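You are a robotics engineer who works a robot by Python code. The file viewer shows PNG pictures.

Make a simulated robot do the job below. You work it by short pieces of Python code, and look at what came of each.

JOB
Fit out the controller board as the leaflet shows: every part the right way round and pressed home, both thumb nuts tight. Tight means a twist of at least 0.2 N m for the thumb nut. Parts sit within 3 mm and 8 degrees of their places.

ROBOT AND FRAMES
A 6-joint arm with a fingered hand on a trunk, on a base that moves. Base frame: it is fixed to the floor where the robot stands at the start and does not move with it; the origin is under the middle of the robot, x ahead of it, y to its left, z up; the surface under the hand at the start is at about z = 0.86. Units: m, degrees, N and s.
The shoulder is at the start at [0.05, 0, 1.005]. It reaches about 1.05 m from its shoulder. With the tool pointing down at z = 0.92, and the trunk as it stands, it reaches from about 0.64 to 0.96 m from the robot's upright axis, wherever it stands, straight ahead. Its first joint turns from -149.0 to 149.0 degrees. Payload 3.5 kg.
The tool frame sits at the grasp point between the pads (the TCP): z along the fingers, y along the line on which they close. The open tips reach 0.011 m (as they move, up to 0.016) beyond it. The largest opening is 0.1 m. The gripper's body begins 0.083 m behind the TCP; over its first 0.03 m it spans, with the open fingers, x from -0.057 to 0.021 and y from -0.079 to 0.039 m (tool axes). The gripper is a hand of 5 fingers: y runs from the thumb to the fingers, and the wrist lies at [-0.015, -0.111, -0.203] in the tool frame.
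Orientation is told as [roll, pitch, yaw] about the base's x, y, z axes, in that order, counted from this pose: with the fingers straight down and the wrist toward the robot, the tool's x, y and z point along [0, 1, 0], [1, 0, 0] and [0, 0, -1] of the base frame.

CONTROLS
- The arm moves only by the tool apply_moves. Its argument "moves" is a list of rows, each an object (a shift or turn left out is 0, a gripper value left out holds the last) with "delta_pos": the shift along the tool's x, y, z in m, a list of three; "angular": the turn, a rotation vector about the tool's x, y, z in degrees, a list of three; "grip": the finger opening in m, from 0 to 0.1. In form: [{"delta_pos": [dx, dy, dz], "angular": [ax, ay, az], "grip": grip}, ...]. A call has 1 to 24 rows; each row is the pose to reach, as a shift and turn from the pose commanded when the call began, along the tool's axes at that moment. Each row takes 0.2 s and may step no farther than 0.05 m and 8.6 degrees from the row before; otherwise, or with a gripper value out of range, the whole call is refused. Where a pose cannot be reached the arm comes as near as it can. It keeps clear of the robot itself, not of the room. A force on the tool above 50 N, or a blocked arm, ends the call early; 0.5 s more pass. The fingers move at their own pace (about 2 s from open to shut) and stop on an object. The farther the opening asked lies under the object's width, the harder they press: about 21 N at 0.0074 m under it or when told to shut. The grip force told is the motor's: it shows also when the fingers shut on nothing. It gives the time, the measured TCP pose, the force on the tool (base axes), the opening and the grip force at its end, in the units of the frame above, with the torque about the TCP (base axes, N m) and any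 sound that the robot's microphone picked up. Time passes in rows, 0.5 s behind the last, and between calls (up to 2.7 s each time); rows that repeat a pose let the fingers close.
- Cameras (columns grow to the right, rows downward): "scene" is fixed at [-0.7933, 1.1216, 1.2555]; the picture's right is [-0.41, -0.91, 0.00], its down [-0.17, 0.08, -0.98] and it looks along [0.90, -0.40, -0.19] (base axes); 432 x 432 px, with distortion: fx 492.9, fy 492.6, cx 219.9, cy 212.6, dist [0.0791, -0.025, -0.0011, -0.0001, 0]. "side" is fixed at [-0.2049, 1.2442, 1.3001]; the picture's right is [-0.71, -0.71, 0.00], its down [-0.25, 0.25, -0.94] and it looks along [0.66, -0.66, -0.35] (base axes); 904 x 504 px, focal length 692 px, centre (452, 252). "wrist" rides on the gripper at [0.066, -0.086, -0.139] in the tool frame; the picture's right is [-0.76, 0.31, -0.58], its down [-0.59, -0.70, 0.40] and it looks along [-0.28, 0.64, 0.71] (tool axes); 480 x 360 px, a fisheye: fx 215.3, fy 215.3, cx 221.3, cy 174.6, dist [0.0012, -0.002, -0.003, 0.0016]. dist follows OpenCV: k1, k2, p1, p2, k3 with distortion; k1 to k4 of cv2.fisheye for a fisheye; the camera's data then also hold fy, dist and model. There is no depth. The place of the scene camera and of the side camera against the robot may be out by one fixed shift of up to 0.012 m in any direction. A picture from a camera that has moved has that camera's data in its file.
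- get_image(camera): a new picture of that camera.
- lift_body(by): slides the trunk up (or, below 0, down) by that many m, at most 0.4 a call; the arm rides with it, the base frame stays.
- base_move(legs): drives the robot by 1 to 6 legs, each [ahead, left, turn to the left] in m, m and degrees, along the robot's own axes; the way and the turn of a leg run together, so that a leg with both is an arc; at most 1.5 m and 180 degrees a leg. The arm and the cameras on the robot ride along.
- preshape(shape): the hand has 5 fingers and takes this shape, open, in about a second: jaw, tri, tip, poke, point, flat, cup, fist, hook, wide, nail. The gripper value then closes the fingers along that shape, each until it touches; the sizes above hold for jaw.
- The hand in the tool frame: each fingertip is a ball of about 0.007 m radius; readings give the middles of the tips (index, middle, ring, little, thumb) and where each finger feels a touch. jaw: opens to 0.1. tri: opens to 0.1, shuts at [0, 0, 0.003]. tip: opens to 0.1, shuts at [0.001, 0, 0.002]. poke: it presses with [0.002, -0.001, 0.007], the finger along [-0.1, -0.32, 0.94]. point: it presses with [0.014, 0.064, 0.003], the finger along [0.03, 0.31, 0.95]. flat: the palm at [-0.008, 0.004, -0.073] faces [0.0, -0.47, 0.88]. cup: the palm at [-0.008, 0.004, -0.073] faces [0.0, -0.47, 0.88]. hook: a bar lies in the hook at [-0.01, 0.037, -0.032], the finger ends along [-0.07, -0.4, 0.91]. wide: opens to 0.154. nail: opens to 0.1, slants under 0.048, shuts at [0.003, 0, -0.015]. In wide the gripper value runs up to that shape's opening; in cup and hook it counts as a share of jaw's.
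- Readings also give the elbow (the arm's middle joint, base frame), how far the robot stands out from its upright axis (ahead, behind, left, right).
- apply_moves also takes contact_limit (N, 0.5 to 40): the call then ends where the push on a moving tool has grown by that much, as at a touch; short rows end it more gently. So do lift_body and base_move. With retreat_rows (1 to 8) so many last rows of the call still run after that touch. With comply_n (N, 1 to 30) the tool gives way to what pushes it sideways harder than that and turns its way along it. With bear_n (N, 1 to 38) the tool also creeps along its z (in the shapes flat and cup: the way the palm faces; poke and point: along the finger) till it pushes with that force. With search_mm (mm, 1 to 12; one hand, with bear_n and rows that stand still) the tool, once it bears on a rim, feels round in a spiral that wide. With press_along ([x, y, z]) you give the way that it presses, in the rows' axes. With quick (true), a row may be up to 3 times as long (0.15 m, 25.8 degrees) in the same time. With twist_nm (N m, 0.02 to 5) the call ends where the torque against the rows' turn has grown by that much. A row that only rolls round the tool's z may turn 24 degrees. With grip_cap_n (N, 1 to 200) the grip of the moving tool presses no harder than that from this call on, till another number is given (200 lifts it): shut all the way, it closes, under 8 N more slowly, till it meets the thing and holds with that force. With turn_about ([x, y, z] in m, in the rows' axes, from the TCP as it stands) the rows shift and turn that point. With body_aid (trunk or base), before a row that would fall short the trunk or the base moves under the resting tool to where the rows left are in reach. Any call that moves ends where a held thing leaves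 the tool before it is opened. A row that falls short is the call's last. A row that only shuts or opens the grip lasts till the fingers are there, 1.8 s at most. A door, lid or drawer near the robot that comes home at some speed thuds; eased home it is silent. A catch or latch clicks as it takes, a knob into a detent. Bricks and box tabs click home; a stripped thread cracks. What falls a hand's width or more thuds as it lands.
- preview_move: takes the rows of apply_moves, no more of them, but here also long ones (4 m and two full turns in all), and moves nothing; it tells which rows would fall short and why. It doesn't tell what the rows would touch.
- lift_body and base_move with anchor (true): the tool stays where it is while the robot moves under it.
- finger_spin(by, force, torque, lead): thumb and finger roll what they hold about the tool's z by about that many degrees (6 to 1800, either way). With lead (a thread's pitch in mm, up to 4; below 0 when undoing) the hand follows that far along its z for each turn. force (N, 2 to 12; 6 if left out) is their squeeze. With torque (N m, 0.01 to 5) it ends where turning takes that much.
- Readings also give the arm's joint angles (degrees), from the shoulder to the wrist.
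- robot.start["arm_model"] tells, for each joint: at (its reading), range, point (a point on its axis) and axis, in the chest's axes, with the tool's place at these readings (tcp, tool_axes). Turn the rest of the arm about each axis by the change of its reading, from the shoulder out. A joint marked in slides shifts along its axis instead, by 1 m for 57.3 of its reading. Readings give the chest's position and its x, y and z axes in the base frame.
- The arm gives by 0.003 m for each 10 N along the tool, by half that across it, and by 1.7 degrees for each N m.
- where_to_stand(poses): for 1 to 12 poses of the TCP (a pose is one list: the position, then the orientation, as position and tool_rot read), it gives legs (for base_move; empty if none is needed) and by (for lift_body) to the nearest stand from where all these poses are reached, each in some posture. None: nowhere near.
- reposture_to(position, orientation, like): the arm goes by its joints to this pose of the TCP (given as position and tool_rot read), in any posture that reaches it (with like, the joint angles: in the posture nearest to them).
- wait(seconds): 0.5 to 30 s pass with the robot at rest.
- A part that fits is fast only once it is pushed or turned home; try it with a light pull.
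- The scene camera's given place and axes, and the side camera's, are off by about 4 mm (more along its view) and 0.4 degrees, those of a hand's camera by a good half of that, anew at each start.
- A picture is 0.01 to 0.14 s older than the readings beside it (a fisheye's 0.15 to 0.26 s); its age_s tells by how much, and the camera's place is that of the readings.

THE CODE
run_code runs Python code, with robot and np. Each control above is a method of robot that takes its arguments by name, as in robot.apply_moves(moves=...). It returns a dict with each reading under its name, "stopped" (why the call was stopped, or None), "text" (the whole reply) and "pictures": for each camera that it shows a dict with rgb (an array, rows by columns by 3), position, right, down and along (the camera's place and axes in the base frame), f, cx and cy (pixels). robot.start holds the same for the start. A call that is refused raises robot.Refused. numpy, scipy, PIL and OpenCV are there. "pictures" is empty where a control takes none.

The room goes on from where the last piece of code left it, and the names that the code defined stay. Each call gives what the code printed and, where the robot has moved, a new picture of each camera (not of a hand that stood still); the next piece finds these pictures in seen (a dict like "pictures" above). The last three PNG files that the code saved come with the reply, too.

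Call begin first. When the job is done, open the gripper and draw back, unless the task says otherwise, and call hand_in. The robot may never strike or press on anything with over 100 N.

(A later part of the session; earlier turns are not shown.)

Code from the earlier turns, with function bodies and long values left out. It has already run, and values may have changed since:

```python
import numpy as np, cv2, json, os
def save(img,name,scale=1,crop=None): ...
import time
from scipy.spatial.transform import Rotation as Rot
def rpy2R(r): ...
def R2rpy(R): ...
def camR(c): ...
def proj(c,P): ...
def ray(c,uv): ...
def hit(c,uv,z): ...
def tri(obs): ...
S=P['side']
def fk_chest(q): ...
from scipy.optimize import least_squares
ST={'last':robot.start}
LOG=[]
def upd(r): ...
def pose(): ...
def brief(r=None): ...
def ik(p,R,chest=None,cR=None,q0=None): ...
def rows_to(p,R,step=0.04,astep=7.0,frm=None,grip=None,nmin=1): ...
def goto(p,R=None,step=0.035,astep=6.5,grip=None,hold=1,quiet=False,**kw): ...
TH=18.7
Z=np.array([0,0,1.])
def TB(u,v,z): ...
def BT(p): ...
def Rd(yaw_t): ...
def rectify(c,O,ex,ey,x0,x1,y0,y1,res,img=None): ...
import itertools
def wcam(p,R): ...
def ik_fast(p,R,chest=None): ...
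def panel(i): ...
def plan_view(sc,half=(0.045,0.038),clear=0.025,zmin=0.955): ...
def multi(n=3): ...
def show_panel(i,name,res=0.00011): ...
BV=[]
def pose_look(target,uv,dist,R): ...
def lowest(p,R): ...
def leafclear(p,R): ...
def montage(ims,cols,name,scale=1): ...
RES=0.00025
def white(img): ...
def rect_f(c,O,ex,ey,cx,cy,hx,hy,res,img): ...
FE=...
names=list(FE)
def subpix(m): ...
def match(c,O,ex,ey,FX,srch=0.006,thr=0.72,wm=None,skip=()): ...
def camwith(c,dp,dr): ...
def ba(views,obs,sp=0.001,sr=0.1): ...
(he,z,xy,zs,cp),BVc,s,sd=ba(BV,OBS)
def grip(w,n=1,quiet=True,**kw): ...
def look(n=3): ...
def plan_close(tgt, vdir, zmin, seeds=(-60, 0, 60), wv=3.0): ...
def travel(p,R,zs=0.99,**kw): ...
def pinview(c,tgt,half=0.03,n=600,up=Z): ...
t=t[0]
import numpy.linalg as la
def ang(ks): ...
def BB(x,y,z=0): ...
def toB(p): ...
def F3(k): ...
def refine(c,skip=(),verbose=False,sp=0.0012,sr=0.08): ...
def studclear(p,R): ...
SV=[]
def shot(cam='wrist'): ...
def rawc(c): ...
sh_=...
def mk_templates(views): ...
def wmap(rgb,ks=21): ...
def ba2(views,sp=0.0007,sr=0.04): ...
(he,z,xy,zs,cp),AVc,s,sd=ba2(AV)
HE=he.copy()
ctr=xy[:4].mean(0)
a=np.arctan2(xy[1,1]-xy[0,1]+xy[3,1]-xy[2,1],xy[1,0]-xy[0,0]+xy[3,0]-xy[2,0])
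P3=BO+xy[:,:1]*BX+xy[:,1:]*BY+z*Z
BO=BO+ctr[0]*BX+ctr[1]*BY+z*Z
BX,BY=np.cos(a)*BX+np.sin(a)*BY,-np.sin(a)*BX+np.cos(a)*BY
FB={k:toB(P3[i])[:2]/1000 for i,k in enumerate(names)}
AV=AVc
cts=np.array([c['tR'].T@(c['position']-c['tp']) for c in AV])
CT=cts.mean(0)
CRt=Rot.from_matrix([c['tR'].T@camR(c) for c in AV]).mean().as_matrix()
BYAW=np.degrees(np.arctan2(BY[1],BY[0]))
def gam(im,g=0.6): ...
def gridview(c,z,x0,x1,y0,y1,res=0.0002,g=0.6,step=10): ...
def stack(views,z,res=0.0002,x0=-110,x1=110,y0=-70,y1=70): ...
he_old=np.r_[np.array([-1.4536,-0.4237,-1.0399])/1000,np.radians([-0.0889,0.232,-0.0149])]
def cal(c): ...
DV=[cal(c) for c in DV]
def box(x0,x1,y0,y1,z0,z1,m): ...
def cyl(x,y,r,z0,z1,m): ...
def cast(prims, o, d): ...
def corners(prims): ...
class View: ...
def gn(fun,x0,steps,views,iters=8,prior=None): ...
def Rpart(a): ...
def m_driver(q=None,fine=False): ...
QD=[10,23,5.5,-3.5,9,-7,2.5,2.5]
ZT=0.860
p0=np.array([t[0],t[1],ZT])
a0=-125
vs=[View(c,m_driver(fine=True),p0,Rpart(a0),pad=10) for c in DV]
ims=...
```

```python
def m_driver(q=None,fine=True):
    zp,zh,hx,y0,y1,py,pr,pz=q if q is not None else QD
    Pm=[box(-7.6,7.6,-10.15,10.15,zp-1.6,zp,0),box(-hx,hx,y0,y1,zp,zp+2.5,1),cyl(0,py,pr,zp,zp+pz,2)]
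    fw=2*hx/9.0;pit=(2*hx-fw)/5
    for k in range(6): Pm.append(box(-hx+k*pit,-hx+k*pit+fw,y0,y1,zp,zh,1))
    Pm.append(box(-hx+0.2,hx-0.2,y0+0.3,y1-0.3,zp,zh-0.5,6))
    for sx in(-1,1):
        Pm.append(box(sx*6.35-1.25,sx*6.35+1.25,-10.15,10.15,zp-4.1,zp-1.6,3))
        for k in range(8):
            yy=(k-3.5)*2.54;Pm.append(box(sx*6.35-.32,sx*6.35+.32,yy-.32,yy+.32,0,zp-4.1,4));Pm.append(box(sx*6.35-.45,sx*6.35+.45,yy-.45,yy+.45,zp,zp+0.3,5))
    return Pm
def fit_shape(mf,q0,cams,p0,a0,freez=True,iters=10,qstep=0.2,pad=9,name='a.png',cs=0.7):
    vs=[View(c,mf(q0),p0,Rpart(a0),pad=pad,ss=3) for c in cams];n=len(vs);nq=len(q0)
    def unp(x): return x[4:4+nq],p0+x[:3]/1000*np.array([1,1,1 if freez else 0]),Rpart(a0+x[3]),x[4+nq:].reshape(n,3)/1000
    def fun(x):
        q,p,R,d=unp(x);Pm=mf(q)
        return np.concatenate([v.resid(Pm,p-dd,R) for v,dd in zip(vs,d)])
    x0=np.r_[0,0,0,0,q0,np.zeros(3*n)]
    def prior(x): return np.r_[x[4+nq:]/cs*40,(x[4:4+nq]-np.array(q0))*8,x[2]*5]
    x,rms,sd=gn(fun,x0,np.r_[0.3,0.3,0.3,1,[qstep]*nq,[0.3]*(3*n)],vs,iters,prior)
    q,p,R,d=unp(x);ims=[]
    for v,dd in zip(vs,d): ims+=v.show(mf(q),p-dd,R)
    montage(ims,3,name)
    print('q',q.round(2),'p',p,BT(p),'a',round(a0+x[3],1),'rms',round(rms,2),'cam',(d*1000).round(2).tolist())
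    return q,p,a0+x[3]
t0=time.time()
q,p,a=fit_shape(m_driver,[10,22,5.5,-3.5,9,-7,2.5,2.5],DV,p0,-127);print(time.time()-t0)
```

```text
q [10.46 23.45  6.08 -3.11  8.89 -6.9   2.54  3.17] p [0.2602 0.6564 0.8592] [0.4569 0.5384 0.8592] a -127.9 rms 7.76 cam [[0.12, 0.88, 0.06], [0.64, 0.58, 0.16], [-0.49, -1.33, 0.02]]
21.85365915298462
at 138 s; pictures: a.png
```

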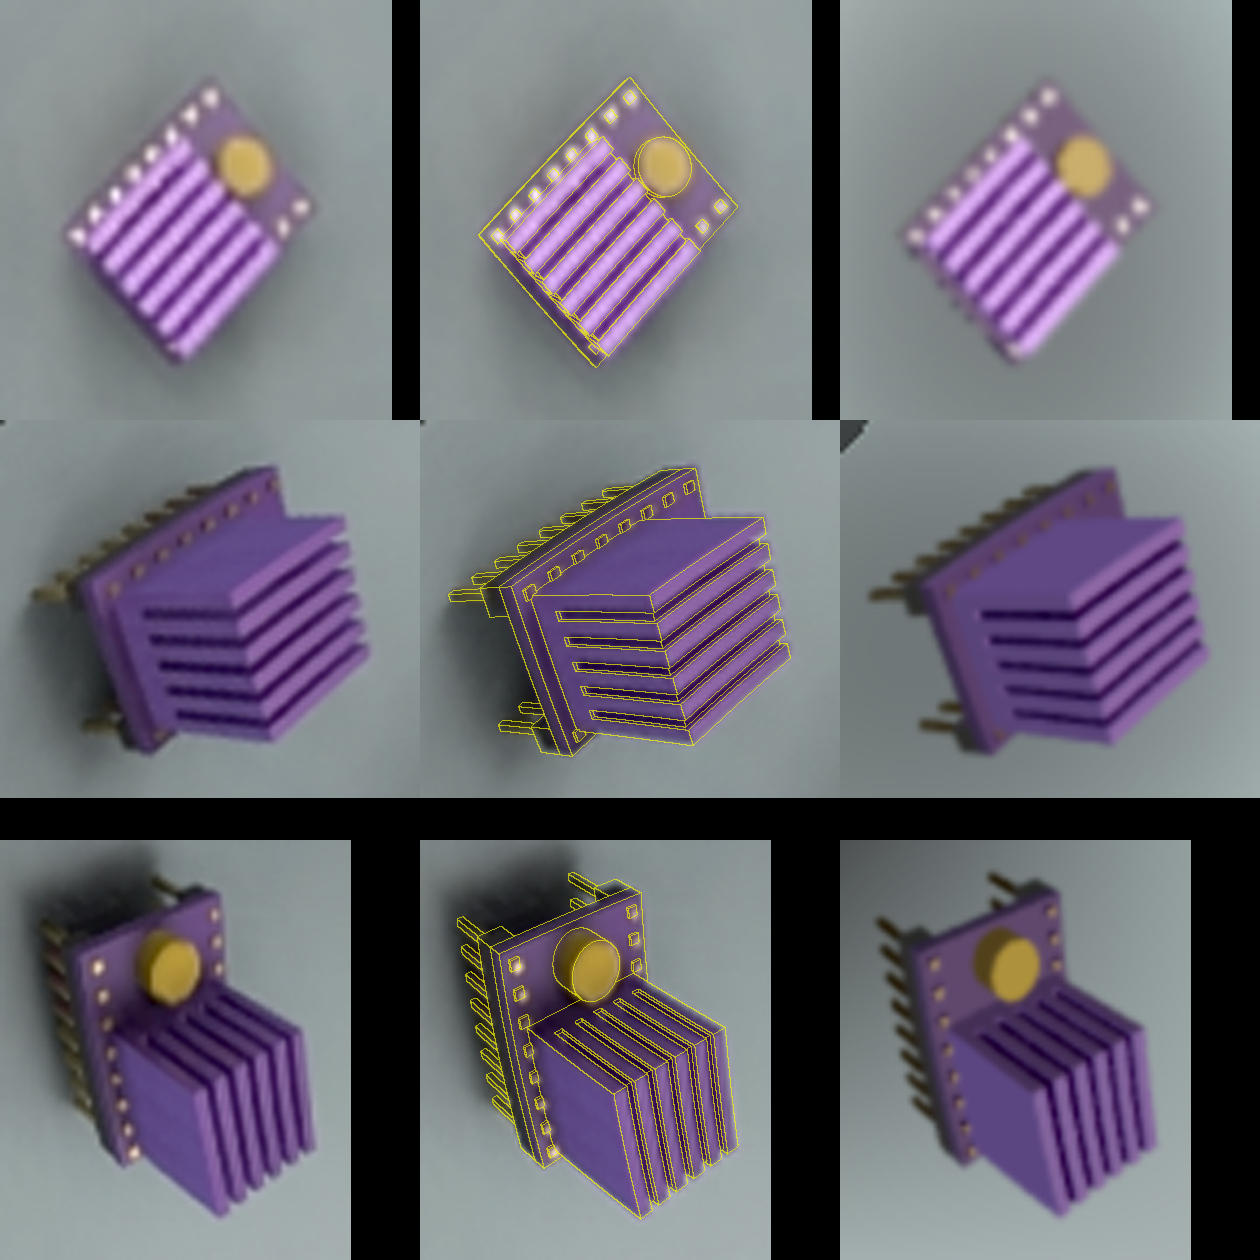

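```python
QD=[10.3,23.3,6.0,-3.05,8.95,-6.9,2.5,3.1]
goto(TB(0.5,0.3,1.08),Rd(10),quiet=True)
r=upd(robot.preshape(shape='tip'))
pp=np.array([0.085,0.95,1.11]);RR=rpy2R([0,0,45]);print(ik(pp,RR))
goto(TB(0.45,0.62,1.11),Rd(20),quiet=True)
goto(pp,RR,hold=3)
HS={}
def handside(label):
    c=shot('side');p,R=pose();ft=np.array(ST['last']['fingertips'])
    HS[label]=(c,p,R,ft,shot())
    return c
for sh,ws in(('tip',(0.03,0.02,0.012)),('tri',(0.03,0.012)),('nail',(0.02,))):
    upd(robot.preshape(shape=sh))
    for wd in ws:
        grip(wd,1);upd(robot.wait(seconds=0.8));handside((sh,wd));print(sh,wd,ST['last']['width'],(HS[(sh,wd)][3]*1000).round(0)[[0,1,4]].tolist())
def handimg(k,off=np.zeros(3)):
    c,p,R,ft,_=HS[k]
    im=gam(rectify(c,p+R@off,R[:,1],-R[:,2],-0.06,0.05,-0.02,0.09,0.00026),0.7).copy()
    for y in range(-60,51,10):
        px=int((y+60)/0.26);cv2.line(im,(px,0),(px,im.shape[0]),(255,255,0) if y else (255,0,0),1) if y%20==0 else cv2.line(im,(px,im.shape[0]-10),(px,im.shape[0]),(255,255,0),1)
    for z_ in range(-20,91,20):
        py=int((90-z_)/0.26);cv2.line(im,(0,py),(im.shape[1],py),(255,255,0) if z_ else (255,0,0),1)
    for i in(0,4): cv2.circle(im,(int((ft[i,1]*1000+60)/0.26),int((90+ft[i,2]*1000)/0.26)),int(7/0.26),(255,0,255),1)
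    return im
montage([handimg(k) for k in HS],3,'a.png')
```

```text
(array([-55.4413, 103.9725,   0.    ,  16.8872, -18.0282, -71.5234,  29.8539]), np.float64(21.12756743734362))
time_s=148.2 position=[0.0848, 0.9498, 1.1105] tool_rot=[-0.2, 0.1, 45.0] wrist_force=[-0.2, -0.2, 0.7] ft_torque=[0.01, 0.0, -0.01] width=0.0997 grasp_force=0.0 joint angles=[-55.2, 104.2, 0.0, 16.8, -17.7, -71.7, 29.5] | mean force: [-0.1, 0.01, 0.2] | joints allow a turn about the tool's z of: [30.0, -70.0]
tip 0.03 0.0298 [[-0.0, 22.0, 3.0], [-10.0, -12.0, -33.0], [0.0, -23.0, 3.0]]
tip 0.02 0.0198 [[1.0, 17.0, 4.0], [-10.0, -12.0, -33.0], [1.0, -18.0, 3.0]]
tip 0.012 0.0122 [[1.0, 13.0, 3.0], [-8.0, -12.0, -32.0], [-0.0, -14.0, 3.0]]
tri 0.03 0.0304 [[8.0, 22.0, 3.0], [-8.0, 22.0, 3.0], [0.0, -23.0, 3.0]]
tri 0.012 0.0141 [[10.0, 13.0, 3.0], [-9.0, 13.0, 4.0], [-0.0, -14.0, 2.0]]
nail 0.02 0.0191 [[3.0, 17.0, -15.0], [-10.0, -11.0, -33.0], [2.0, -18.0, -16.0]]
at 167 s; pictures: scene, wrist, side, a.png
```

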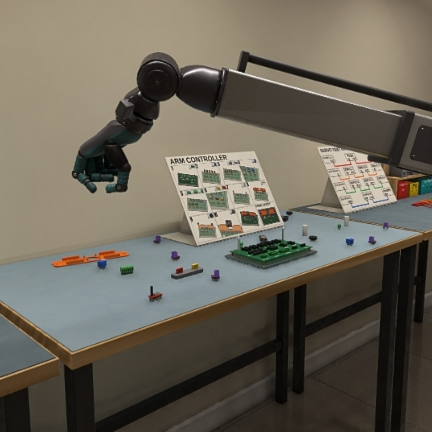

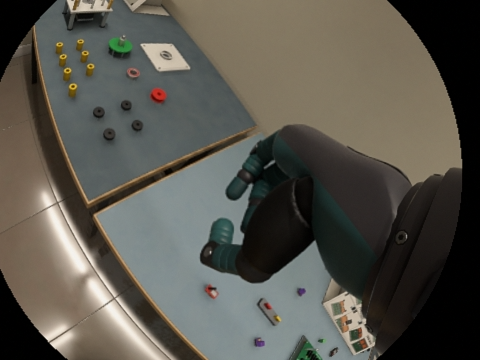

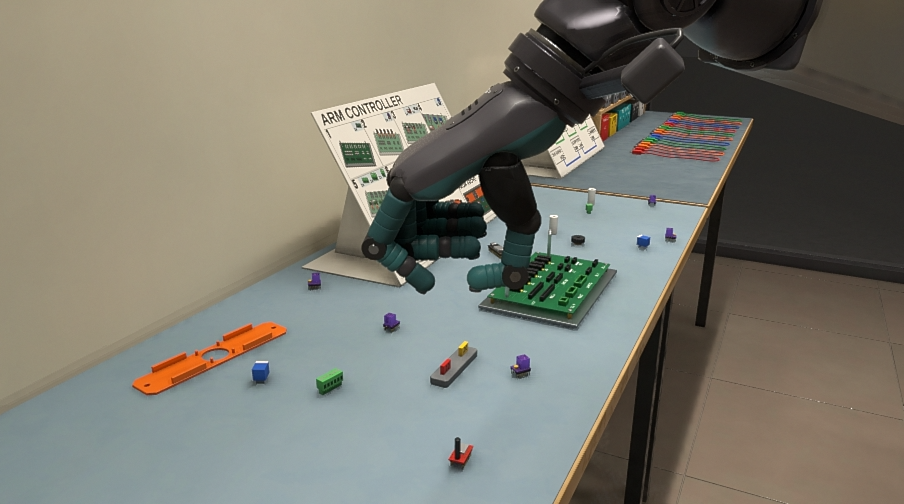

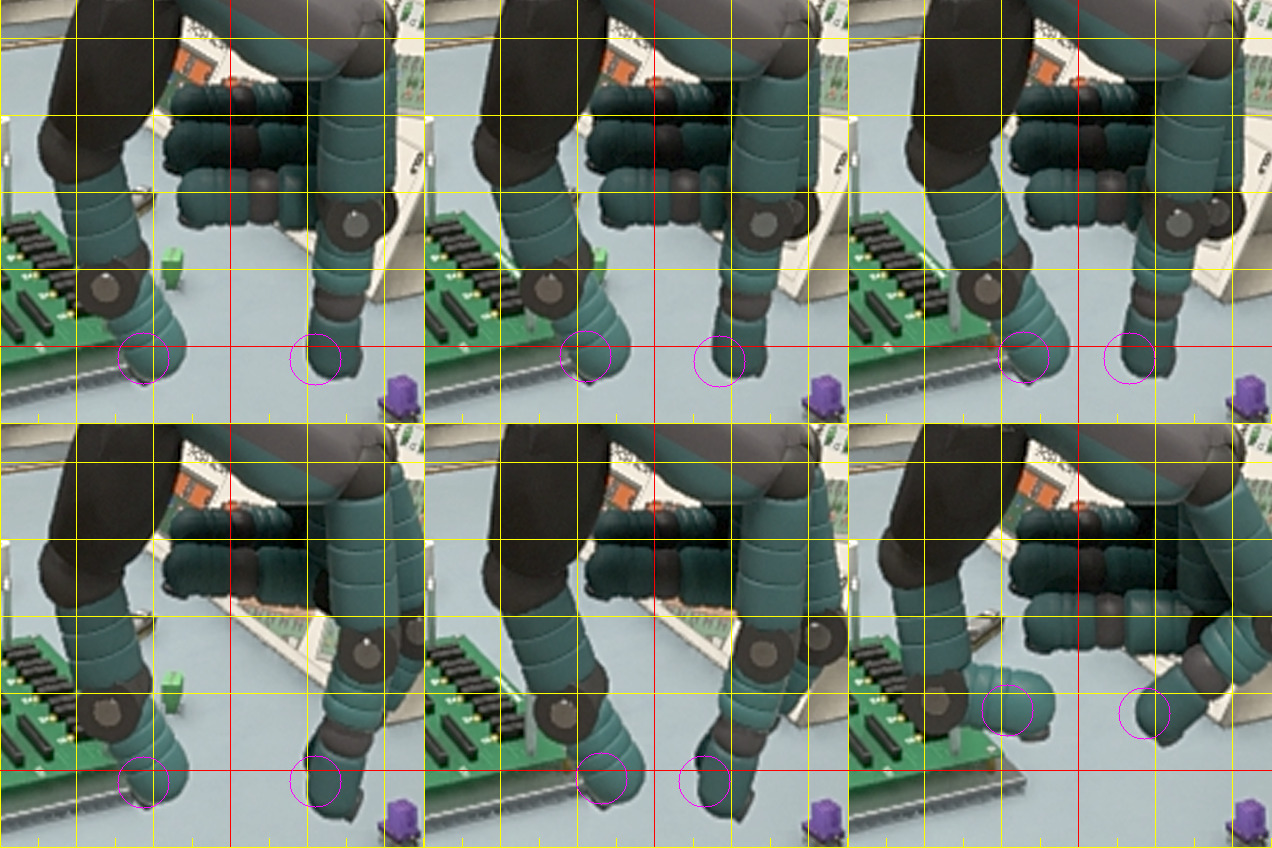

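```python
ZT=0.8597
def est(c):
    cc=cal(c);Rc=camR(cc)@CRt.T;R=Rot.from_matrix([Rc,Rc,c['tR']]).mean().as_matrix()
    p=0.5*(cc['position']-R@CT)+0.5*c['tp']
    return p,R
def setpose(c,p,R):
    d=dict(c);M=R@CRt;d['position']=p+R@CT;d['right'],d['down'],d['along']=M.T;d['p']=p;d['R']=R;return d
def look(n=3):
    c=multi(n);return setpose(c,*est(c))
def Rb(yaw): return Rd(yaw+BYAW-TH)
def fing_caps(c):
    sh=c['rd']['shape'];ft=np.array(c['rd']['fingertips'])*1000
    hi=ft[0,1];ht=ft[4,1];h=(hi-ht)/2-7.3
    h=0.5*h+0.5*c['rd']['width']*500 if abs(h-c['rd']['width']*500)<1.5 else h
    th=[([0,-(h+7.5),3],[0,-(h+21.5),-13],8.0),([0,-(h+21.5),-13],[0,-(h+21.5),-13.1],10.0),([0,-(h+21.5),-13],[0,-(0.6*h+32),-47],10.5)]
    if sh=='tri': ix=[([sx*8.7,h+7,3],[sx*8.7,h+18,-29],7.5) for sx in(1,-1)]
    else: ix=[([0,h+7,3],[0,h+15,-30],7.5)]
    return th,ix
_gx,_gy=np.meshgrid(np.arange(480),np.arange(360))
DT=ray(wcam(np.zeros(3),np.eye(3)),np.c_[_gx.ravel(),_gy.ravel()])
def capmask(caps,dil=0.8):
    m=np.zeros(len(DT),bool);o=CT*1000
    for a,b,r in caps:
        a=np.array(a,float);b=np.array(b,float)
        for t_ in np.linspace(0,1,max(2,int(la.norm(b-a)/2))):
            q=a+(b-a)*t_-o;s=DT@q;m|=(q@q-s*s<(r+dil)**2)&(s>0)
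    return m.reshape(360,480)
def silh(c,prims,p,R):
    uv=proj(c,p+corners(prims)@R.T/1000);x0,y0=np.maximum(np.floor(uv.min(0)-2),0).astype(int);x1,y1=np.minimum(np.ceil(uv.max(0)+2),[480,360]).astype(int)
    X,Y=np.meshgrid(np.arange(x0,x1),np.arange(y0,y1))
    cl,_=cast(prims,R.T@(c['position']-p)*1000,ray(c,np.c_[X.ravel(),Y.ravel()])@R)
    m=np.zeros((360,480),np.uint8);m[y0:y1,x0:x1]=(cl>=0).reshape(X.shape);return m
def handmask(c,prims,p,R):
    if c['rd']['shape'] not in('tip','tri'): return np.ones((360,480),np.float32)
    th,ix=fing_caps(c);s=cv2.erode(silh(c,prims,p,R),np.ones((3,3),np.uint8))>0
    return (~(capmask(th)|(capmask(ix)&~s))).astype(np.float32)
def fit_table(c,prims,p0,a0,z=None,iters=7,name='a.png',coarse=0,pad=6,quiet=False):
    p0=np.array(p0,float);p0[2]=ZT if z is None else z
    if coarse:
        v=View(c,prims,p0,Rpart(a0),pad=pad+int(coarse*1.3),ss=2,mask=handmask(c,prims,p0,Rpart(a0)));best=None
        for dx in np.arange(-coarse,coarse+.1,2):
            for dy in np.arange(-coarse,coarse+.1,2):
                pp=p0+np.array([dx,dy,0])/1000;e=(v.resid(prims,pp,Rpart(a0))**2).sum()
                if best is None or e<best[0]: best=(e,pp)
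        p0=best[1]
    for rep in range(2):
        v=View(c,prims,p0,Rpart(a0),pad=pad,mask=handmask(c,prims,p0,Rpart(a0)))
        x,rms,sd=gn(lambda x:v.resid(prims,p0+np.array([x[0],x[1],0])/1000,Rpart(a0+x[2])),[0,0,0],[0.3,0.3,1.2],[v],iters)
        p0=p0+np.array([x[0],x[1],0])/1000;a0=a0+x[2]
        if np.abs(x[:2]).max()<0.7: break
    if name: montage(v.show(prims,p0,Rpart(a0)),3,name)
    if not quiet: print('fit',BT(p0),'a',round(a0,1),'rms',round(rms,1),'sd',sd.round(2),'in tool mm',(c['R'].T@(p0-c['p'])*1000).round(1))
    return p0,a0
def rel(dp=(0,0,0),dR=None,R=None,n=None,step=0.02,astep=6,hold=2,grip=None,quiet=True,**kw):
    # move by a base-frame shift / turn from the commanded pose
    R=pose()[1] if R is None else R
    d=R.T@np.array(dp,float);rv=np.zeros(3) if dR is None else R.T@Rot.from_matrix(dR).as_rotvec(degrees=True)
    n=n or max(1,int(np.ceil(la.norm(d)/step)),int(np.ceil(la.norm(rv)/astep)))
    rows=[{'delta_pos':(d*i/n).tolist(),'angular':(rv*i/n).tolist()} for i in range(1,n+1)];rows+=[dict(rows[-1]) for i in range(hold)]
    if grip is not None:
        for r_ in rows: r_['grip']=float(grip)
    r=upd(robot.apply_moves(moves=rows,**kw))
    if not quiet or r['stopped']: brief(r)
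    return r
def toward(c,p,R,**kw): return rel(p-c['p'],R@c['R'].T,R=c['R'],**kw)
def grasp_pose(pp,a,g,dyaw):
    # g: pinch centre in the part frame (mm); tips lie 3 mm beyond the TCP
    R=Rb(a+dyaw);return pp+Rpart(a)@np.array(g)/1000-R@np.array([0.0003,-0.0003,0.0031]),R
upd(robot.preshape(shape='tip'));grip(0.028)
MD=m_driver()
pp,aa=np.array([0.2602,0.6564,ZT]),-127.9
G=(0,2.5,18.5)
pg,Rg=grasp_pose(pp,aa,G,90);print(ik(pg,Rg))
goto(pg+0.12*Z,Rg,quiet=True);goto(pg+0.035*Z,Rg,hold=3)
c=look();pp,aa=fit_table(c,MD,pp,aa)
```

```text
(array([-39.1104,  86.1984,   0.    ,   8.9405, -36.6359, -79.0894,  81.7698]), np.float64(35.910615893488895))
time_s=174.0 position=[0.2598, 0.6517, 0.9197] tool_rot=[-0.4, -0.2, -18.6] wrist_force=[-0.3, 0.4, 0.1] ft_torque=[0.01, -0.01, 0.01] width=0.0249 grasp_force=0.0 joint angles=[-38.9, 89.7, 0.0, 8.8, -36.4, -81.8, 79.0] | mean force: [-0.29, 0.03, -0.19] | joints allow a turn about the tool's z of: [60.0, -190.0]
fit [0.4568 0.538  0.8597] a -129.8 rms 2.0 sd [0.1  0.13 0.58] in tool mm [ 4.1 -0.6 59.8]
at 174 s; pictures: scene, wrist, side, a.png
```

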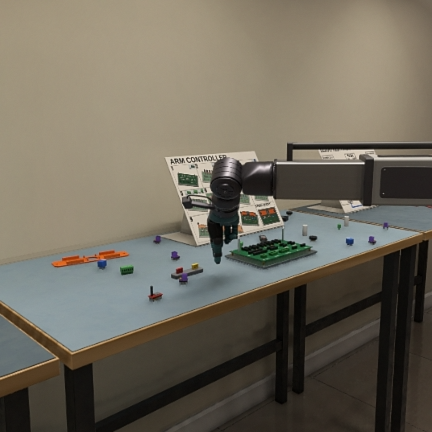

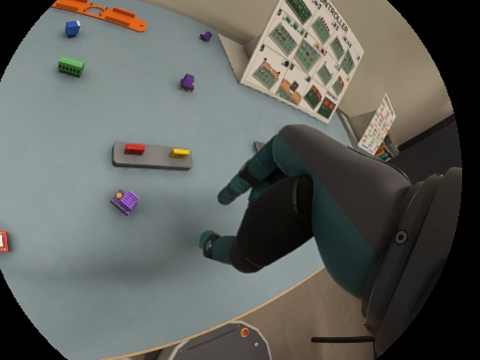

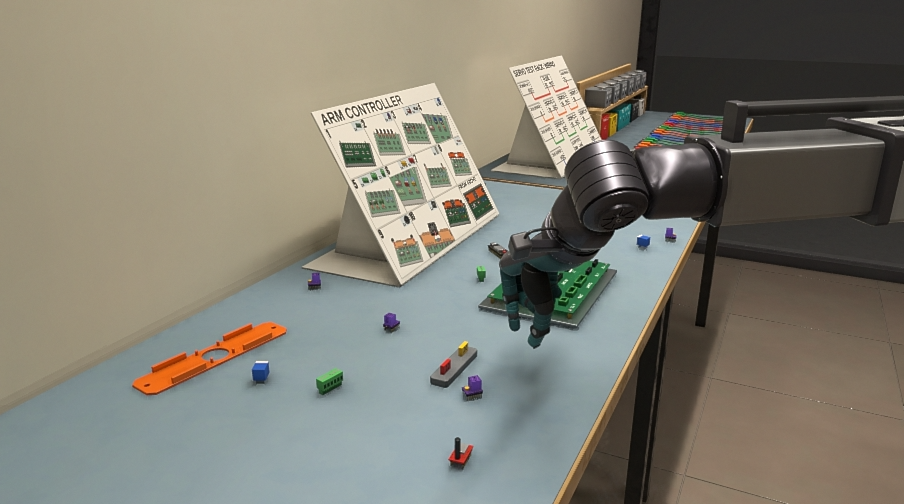

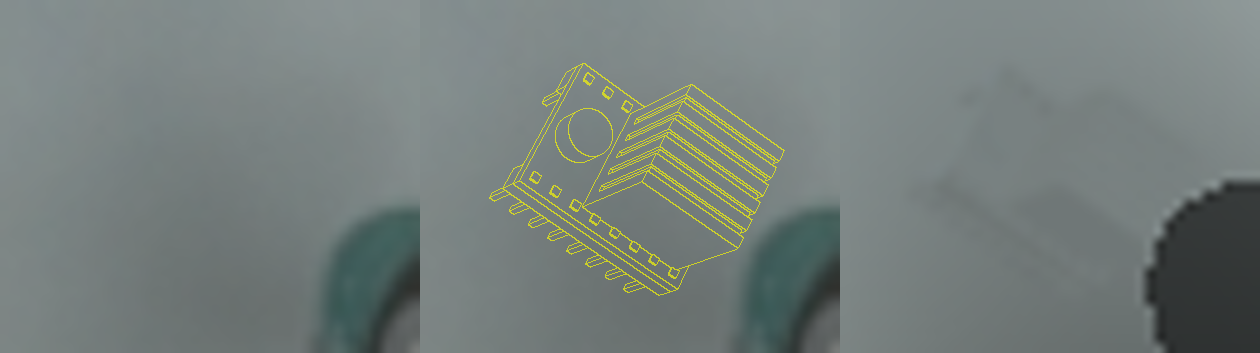

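```python
print(pg)
for l in LOG[-8:]: print(l['time_s'],l['position'],l['tool_rot'],l['wrist_force'],l['width'],l['shape'],l['stopped'],l['trunk travel left (down, up)'],l['joint angles'],[x for x in l['text'].split('\n')[15:]])
s=shot('side');print(BT(hit(s,(473,385),0.872)),BT(hit(S,(521,365),0.872)),BT(hit(c,(125,201),0.874)))
montage([S['rgb'][320:420,420:560],HS[('nail',0.02)][0]['rgb'][320:420,420:560],s['rgb'][320:420,420:560]],3,'a.png',3)
```

```text
[0.2596 0.6537 0.8813]
163.1 [0.085, 0.9498, 1.1106] [-0.2, 0.1, 45.0] [0.3, 0.5, 0.8] 0.0141 tri None [-0.621, 0.089] [-55.2, 104.2, 0.0, 16.8, -17.7, -71.7, 29.5] ['chest position: [-0.2374, 0.1242, 1.1263]', 'chest axes: [[0.9473, 0.3203, 0.0009], [-0.3203, 0.9473, -0.0021], [-0.0015, 0.0017, 1.0]]']
163.9 [0.085, 0.9498, 1.1106] [-0.2, 0.1, 45.0] [-0.3, -0.1, -0.8] 0.0989 nail None [-0.621, 0.089] [-55.2, 104.2, 0.0, 16.8, -17.7, -71.7, 29.5] ['chest axes: [[0.9473, 0.3203, 0.0009], [-0.3203, 0.9473, -0.0021], [-0.0015, 0.0017, 1.0]]']
166.2 [0.085, 0.9498, 1.1106] [-0.2, 0.1, 45.0] [0.4, 0.3, -0.8] 0.0196 nail None [-0.621, 0.089] [-55.2, 104.2, 0.0, 16.8, -17.7, -71.7, 29.5] ['stands out: [0.624, 0.337, 0.718, 0.31]', 'chest position: [-0.2374, 0.1242, 1.1263]', 'chest axes: [[0.9473, 0.3203, 0.0009], [-0.3203, 0.9473, -0.0021], [-0.0015, 0.0017, 1.0]]']
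167.1 [0.085, 0.9498, 1.1106] [-0.2, 0.1, 45.0] [-0.4, -0.2, -0.3] 0.0191 nail None [-0.621, 0.089] [-55.2, 104.2, 0.0, 16.8, -17.7, -71.7, 29.5] ['chest position: [-0.2374, 0.1242, 1.1263]', 'chest axes: [[0.9473, 0.3203, 0.0009], [-0.3203, 0.9473, -0.0021], [-0.0015, 0.0017, 1.0]]']
167.9 [0.085, 0.9498, 1.1106] [-0.2, 0.1, 45.0] [0.3, 0.0, -0.2] 0.0971 tip None [-0.621, 0.089] [-55.2, 104.2, 0.0, 16.8, -17.7, -71.7, 29.5] ['chest axes: [[0.9473, 0.3203, 0.0009], [-0.3203, 0.9473, -0.0021], [-0.0015, 0.0017, 1.0]]']
170.1 [0.085, 0.9498, 1.1106] [-0.2, 0.1, 45.0] [-0.4, 0.3, 0.0] 0.025 tip None [-0.621, 0.089] [-55.2, 104.2, 0.0, 16.8, -17.7, -71.7, 29.5] ['stands out: [0.62, 0.337, 0.718, 0.31]', 'chest position: [-0.2374, 0.1242, 1.1263]', 'chest axes: [[0.9473, 0.3203, 0.0009], [-0.3203, 0.9473, -0.0021], [-0.0015, 0.0017, 1.0]]']
172.8 [0.2624, 0.6531, 0.9987] [0.5, 0.3, -19.2] [0.6, 0.3, 0.1] 0.0249 tip None [-0.621, 0.089] [-38.5, 96.9, 0.0, 9.1, -35.3, -87.3, 75.2] ['chest position: [-0.237, 0.1237, 1.1263]', 'chest axes: [[0.9473, 0.3204, 0.0008], [-0.3204, 0.9473, -0.0015], [-0.0012, 0.0012, 1.0]]']
174.0 [0.2598, 0.6517, 0.9197] [-0.4, -0.2, -18.6] [-0.3, 0.4, 0.1] 0.0249 tip None [-0.621, 0.089] [-38.9, 89.7, 0.0, 8.8, -36.4, -81.8, 79.0] ['stands out: [0.682, 0.337, 0.478, 0.31]', 'chest position: [-0.237, 0.1237, 1.1263]', 'chest axes: [[0.9473, 0.3203, 0.0007], [-0.3203, 0.9473, -0.0015], [-0.0012, 0.0012, 1.0]]']
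[[0.4941 0.604  0.872 ]] [[0.4606 0.5357 0.872 ]] [[0.4832 0.5985 0.874 ]]
at 174 s; pictures: a.png
```

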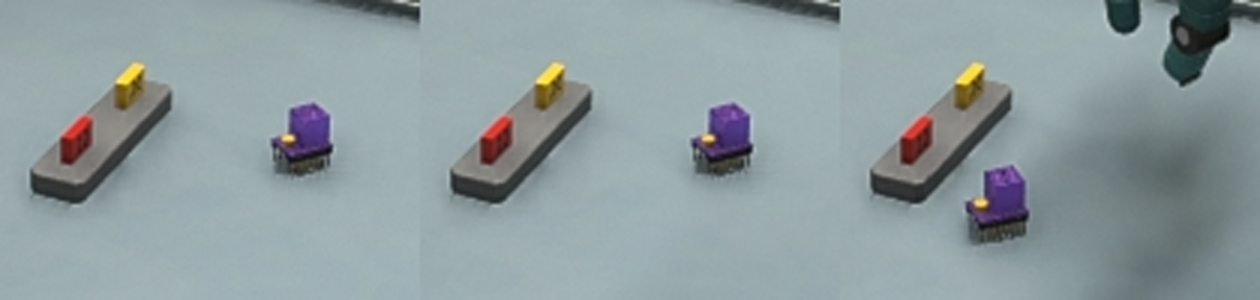

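```python
def hsvmask(rgb,kind):
    h=cv2.cvtColor(rgb,cv2.COLOR_RGB2HSV).astype(int);H,S_,V_=h[...,0],h[...,1],h[...,2]
    if kind=='purple': return (H>122)&(H<155)&(S_>60)&(V_>35)
    if kind=='blue': return (H>102)&(H<122)&(S_>130)&(V_>35)
    if kind=='green': return (H>45)&(H<72)&(S_>90)&(V_>50)
    if kind=='red': return ((H<7)|(H>172))&(S_>120)&(V_>45)
    if kind=='yellow': return (H>17)&(H<32)&(S_>130)&(V_>70)
    if kind=='orange': return (H>5)&(H<16)&(S_>150)&(V_>70)
    if kind=='white': return (S_<50)&(V_>170)
    if kind=='black': return (V_<60)&(S_<90)
def blobs(c,kind,z,amin=8):
    m=cv2.morphologyEx(hsvmask(c['rgb'],kind).astype(np.uint8),cv2.MORPH_CLOSE,np.ones((3,3),np.uint8))
    n,lab,st,ce=cv2.connectedComponentsWithStats(m)
    return [(hit(c,ce[i],z)[0],st[i,4]) for i in range(1,n) if st[i,4]>=amin]
def nearest(c,kind,p,z,amin=25):
    b=blobs(c,kind,z,amin);b.sort(key=lambda x:la.norm((x[0]-p)[:2]));return b[0][0],la.norm((b[0][0]-p)[:2])
q_,d_=nearest(c,'purple',pp,ZT+0.015);print(BT(q_),d_)
pp,aa=fit_table(c,MD,q_,-128,coarse=4)
pg,Rg=grasp_pose(pp,aa,G,90)
toward(c,pg+0.04*Z,Rg,grip=0.028,hold=3)
c=look();print(nearest(c,'purple',pp,ZT+0.015)[1],ST['last']['width'])
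pp,aa=fit_table(c,MD,pp,aa,name='b.png')
```

```text
[0.4794 0.5886 0.8747] 0.05539664831571976
fit [0.4802 0.5906 0.8597] a -128.6 rms 6.0 sd [0.09 0.09 0.56] in tool mm [ 60.1 -14.   59.3]
0.029374267718414542 0.0249
fit [0.4802 0.5907 0.8597] a -127.8 rms 4.5 sd [0.25 0.29 1.54] in tool mm [ 1.3  0.1 61.3]
at 175 s; pictures: scene, wrist, side, a.png, b.png
```

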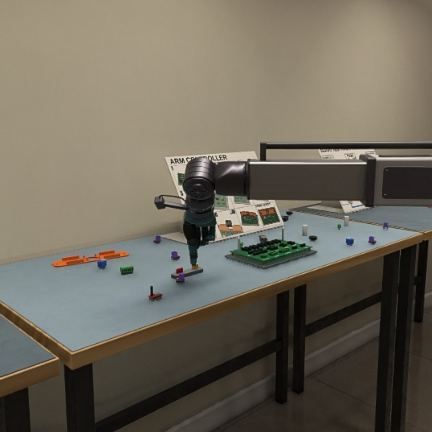

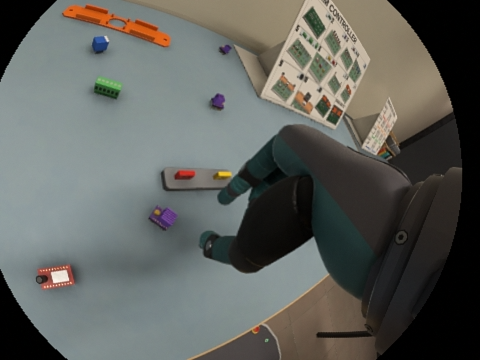

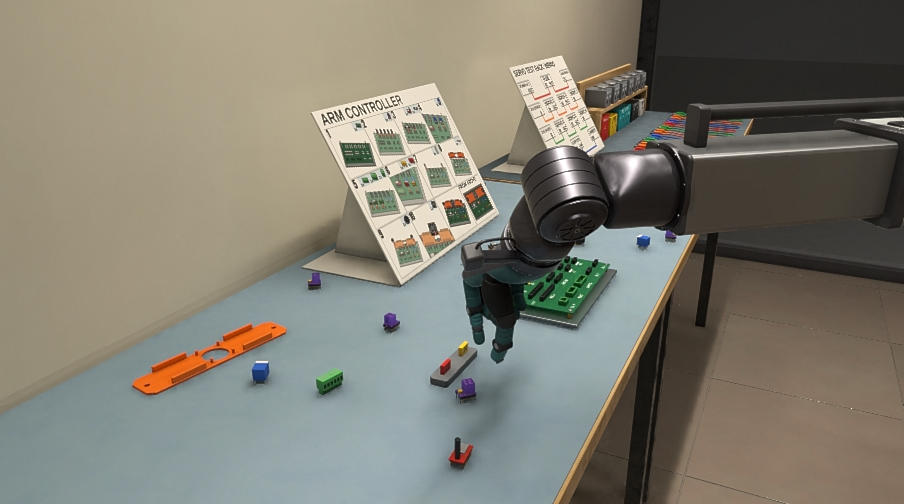

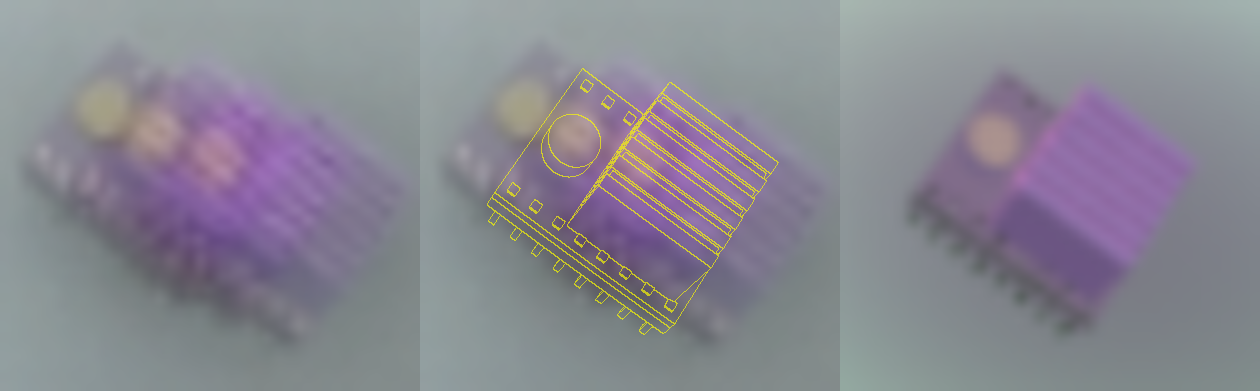

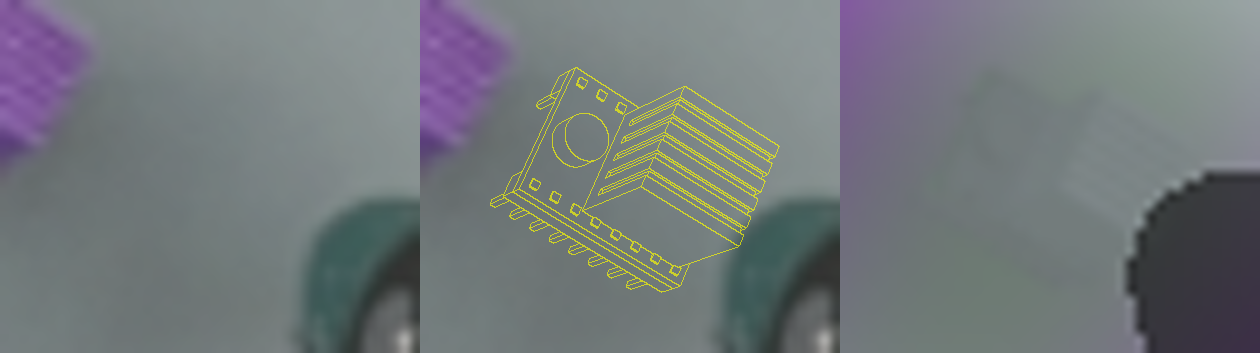

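```python
for i in range(3):
    upd(robot.wait(seconds=1.0));c=look(2);q_,d_=nearest(c,'purple',pp,ZT+0.015);print(BT(q_))
pp,aa=fit_table(c,MD,q_,-128,coarse=4)
```

```text
[0.4922 0.6173 0.8747]
[0.4922 0.6173 0.8747]
[0.4922 0.6172 0.8747]
fit [0.494  0.618  0.8597] a -132.3 rms 4.0 sd [0.05 0.05 0.31] in tool mm [31.2 -6.1 61.3]
at 178 s; pictures: scene, wrist, side, a.png
```

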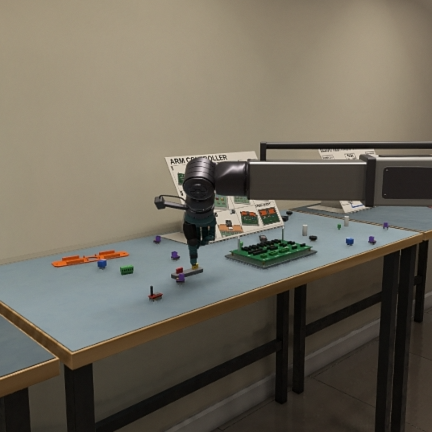

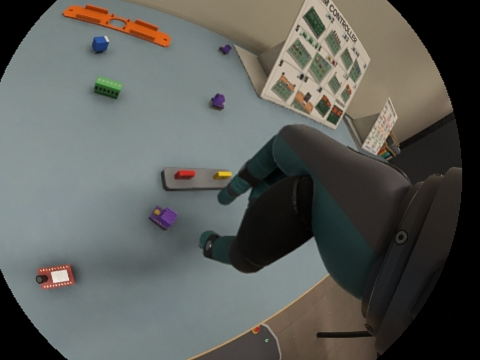

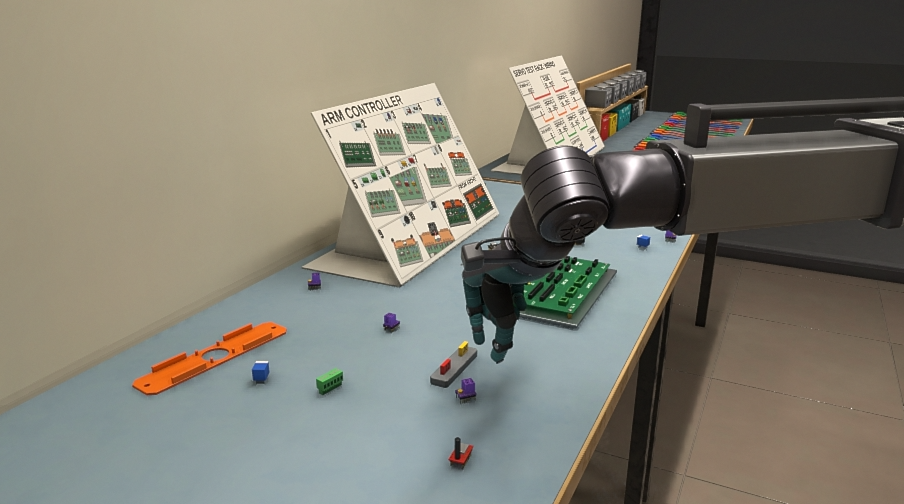

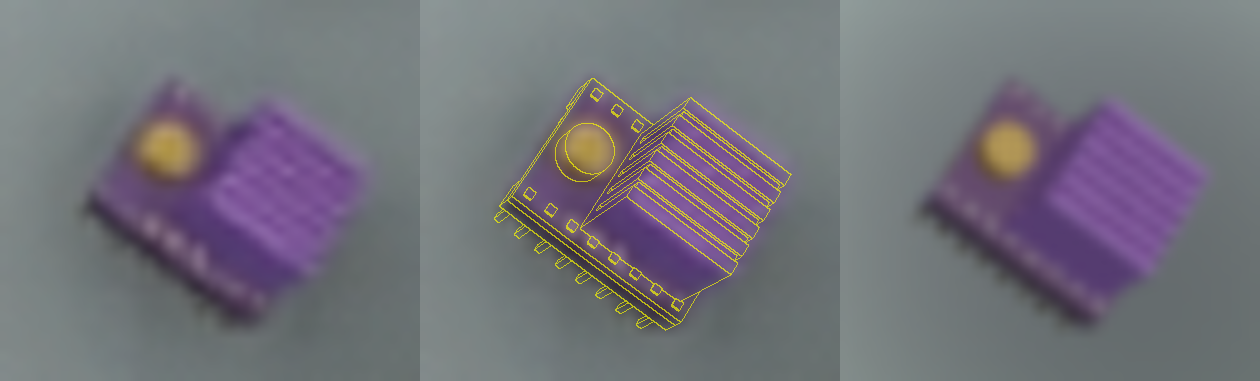

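```python
pg,Rg=grasp_pose(pp,aa,G,90)
toward(c,pg+0.022*Z,Rg,grip=0.025,hold=3)
c=look();pp2,aa2=fit_table(c,MD,pp,aa,name='a.png')
if la.norm(pp2-pp)<0.003 and nearest(c,'purple',pp,ZT+0.015)[1]<0.006:
    pp,aa=pp2,aa2;pg,Rg=grasp_pose(pp,aa,G,90)
    toward(c,pg,Rg,hold=3,step=0.008,contact_limit=4,quiet=False)
    c=look();pp2,aa2=fit_table(c,MD,pp,aa,name='b.png')
```

```text
fit [0.493  0.6175 0.8597] a -134.0 rms 4.5 sd [0.08 0.09 0.52] in tool mm [ 1.3 -0.1 43.5]
time_s=181.1 position=[0.2675, 0.7387, 0.8815] tool_rot=[-0.2, 0.0, -25.5] wrist_force=[0.3, -0.3, -0.6] ft_torque=[0.03, 0.02, -0.01] width=0.0227 grasp_force=0.1 joint angles=[-42.3, 86.8, 0.0, 14.0, -36.9, -85.3, 88.9] | mean force: [-0.27, -0.01, -0.11] | joints allow a turn about the tool's z of: [50.0, -190.0]
fit [0.4938 0.6173 0.8597] a -132.0 rms 3.7 sd [0.05 0.07 0.37] in tool mm [ 3.8  0.3 21.9]
at 181 s; pictures: scene, wrist, side, a.png, b.png
```

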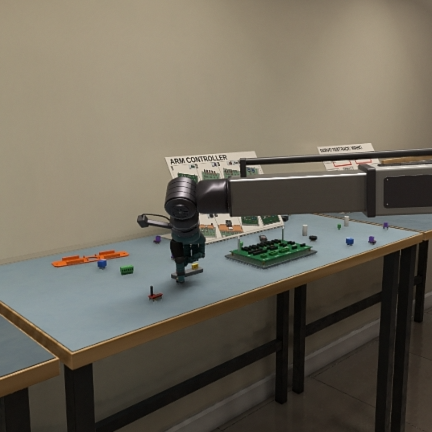

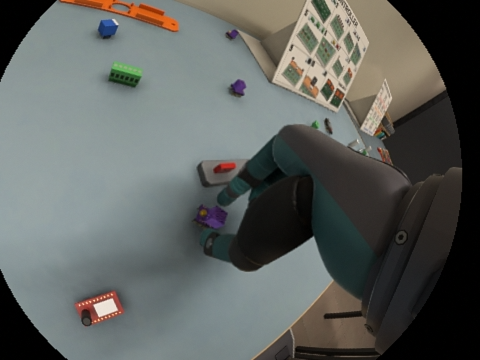

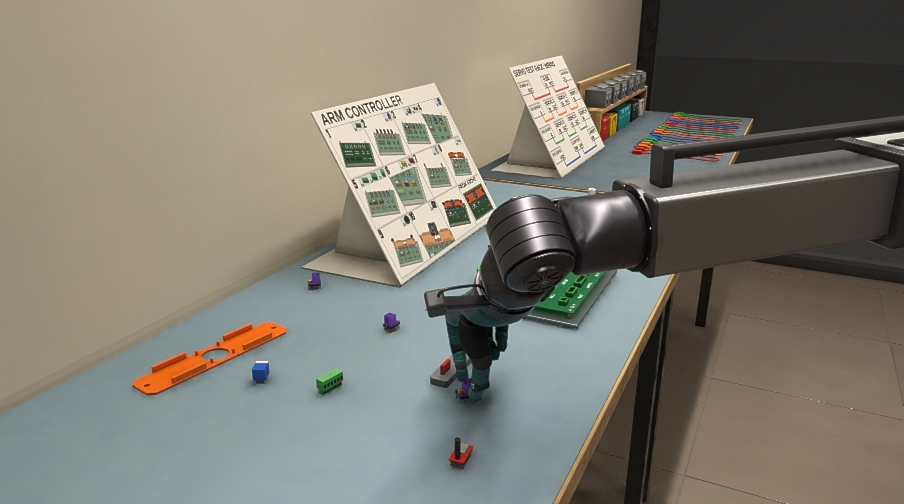

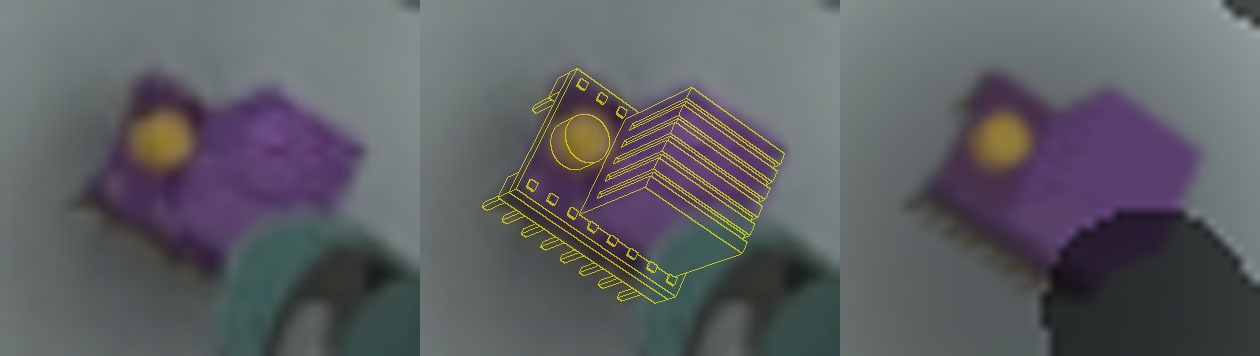

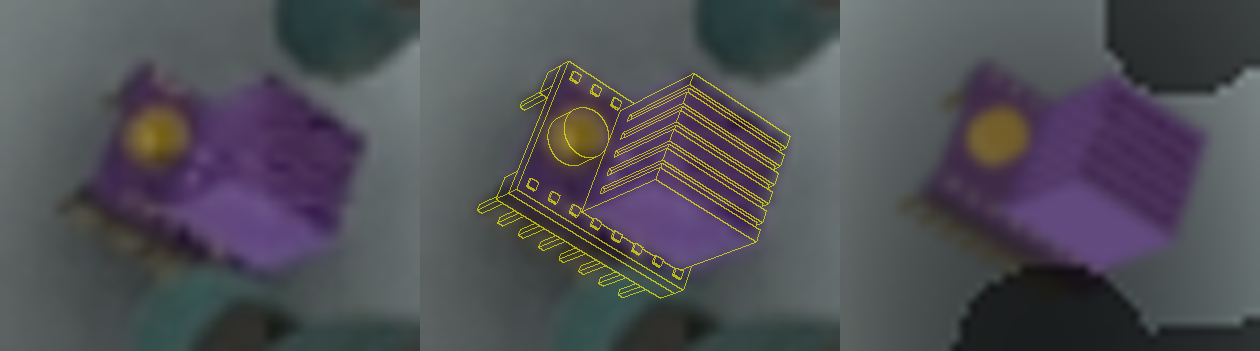

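```python
pp,aa=pp2,aa2;pg,Rg=grasp_pose(pp,aa,G,90)
d=pg-c['p'];d[2]=0
rel(d*0.7,Rot.from_euler('z',1.5,degrees=True).as_matrix(),hold=2)
r=grip(0.0,2,quiet=False,grip_cap_n=6);print(r['fingertips'])
r=upd(robot.wait(seconds=0.6));brief(r)
c=look();pp2,aa2=fit_table(c,MD,pp,aa,name='a.png')
```

```text
time_s=183.7 position=[0.27, 0.7387, 0.8819] tool_rot=[-0.2, 0.0, -23.8] wrist_force=[0.7, -0.1, 0.3] ft_torque=[0.0, 0.0, -0.03] width=0.0137 grasp_force=5.6 joint angles=[-42.2, 86.8, 0.0, 13.9, -37.0, -84.4, 87.6] | mean force: [-0.02, -0.08, 0.13] | touch: [[0.0008, 0.0106, 0.0024], -, -, -, [0.0006, -0.0015, 0.0035]] | joints allow a turn about the tool's z of: [50.0, -180.0]
[[0.0005, 0.0149, 0.0029], [-0.0089, -0.0128, -0.0356], [-0.0226, -0.0176, -0.0452], [-0.0316, -0.0172, -0.0532], [0.001, -0.0085, 0.0033]]
time_s=184.3 position=[0.27, 0.7387, 0.8819] tool_rot=[-0.2, 0.0, -23.8] wrist_force=[-0.1, 0.0, 0.5] ft_torque=[0.01, 0.0, 0.0] width=0.008 grasp_force=6.2 joint angles=[-42.2, 86.8, 0.0, 13.9, -37.0, -84.3, 87.6] | mean force: [-0.08, 0.17, 0.15] | touch: [[0.0014, 0.01, 0.0032], -, -, -, [0.0015, -0.0022, 0.0036]]
fit [0.4938 0.6175 0.8597] a -132.1 rms 5.3 sd [0.13 0.13 0.8 ] in tool mm [ 3.5 -1.2 22.5]
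at 184 s; pictures: scene, wrist, side, a.png
```

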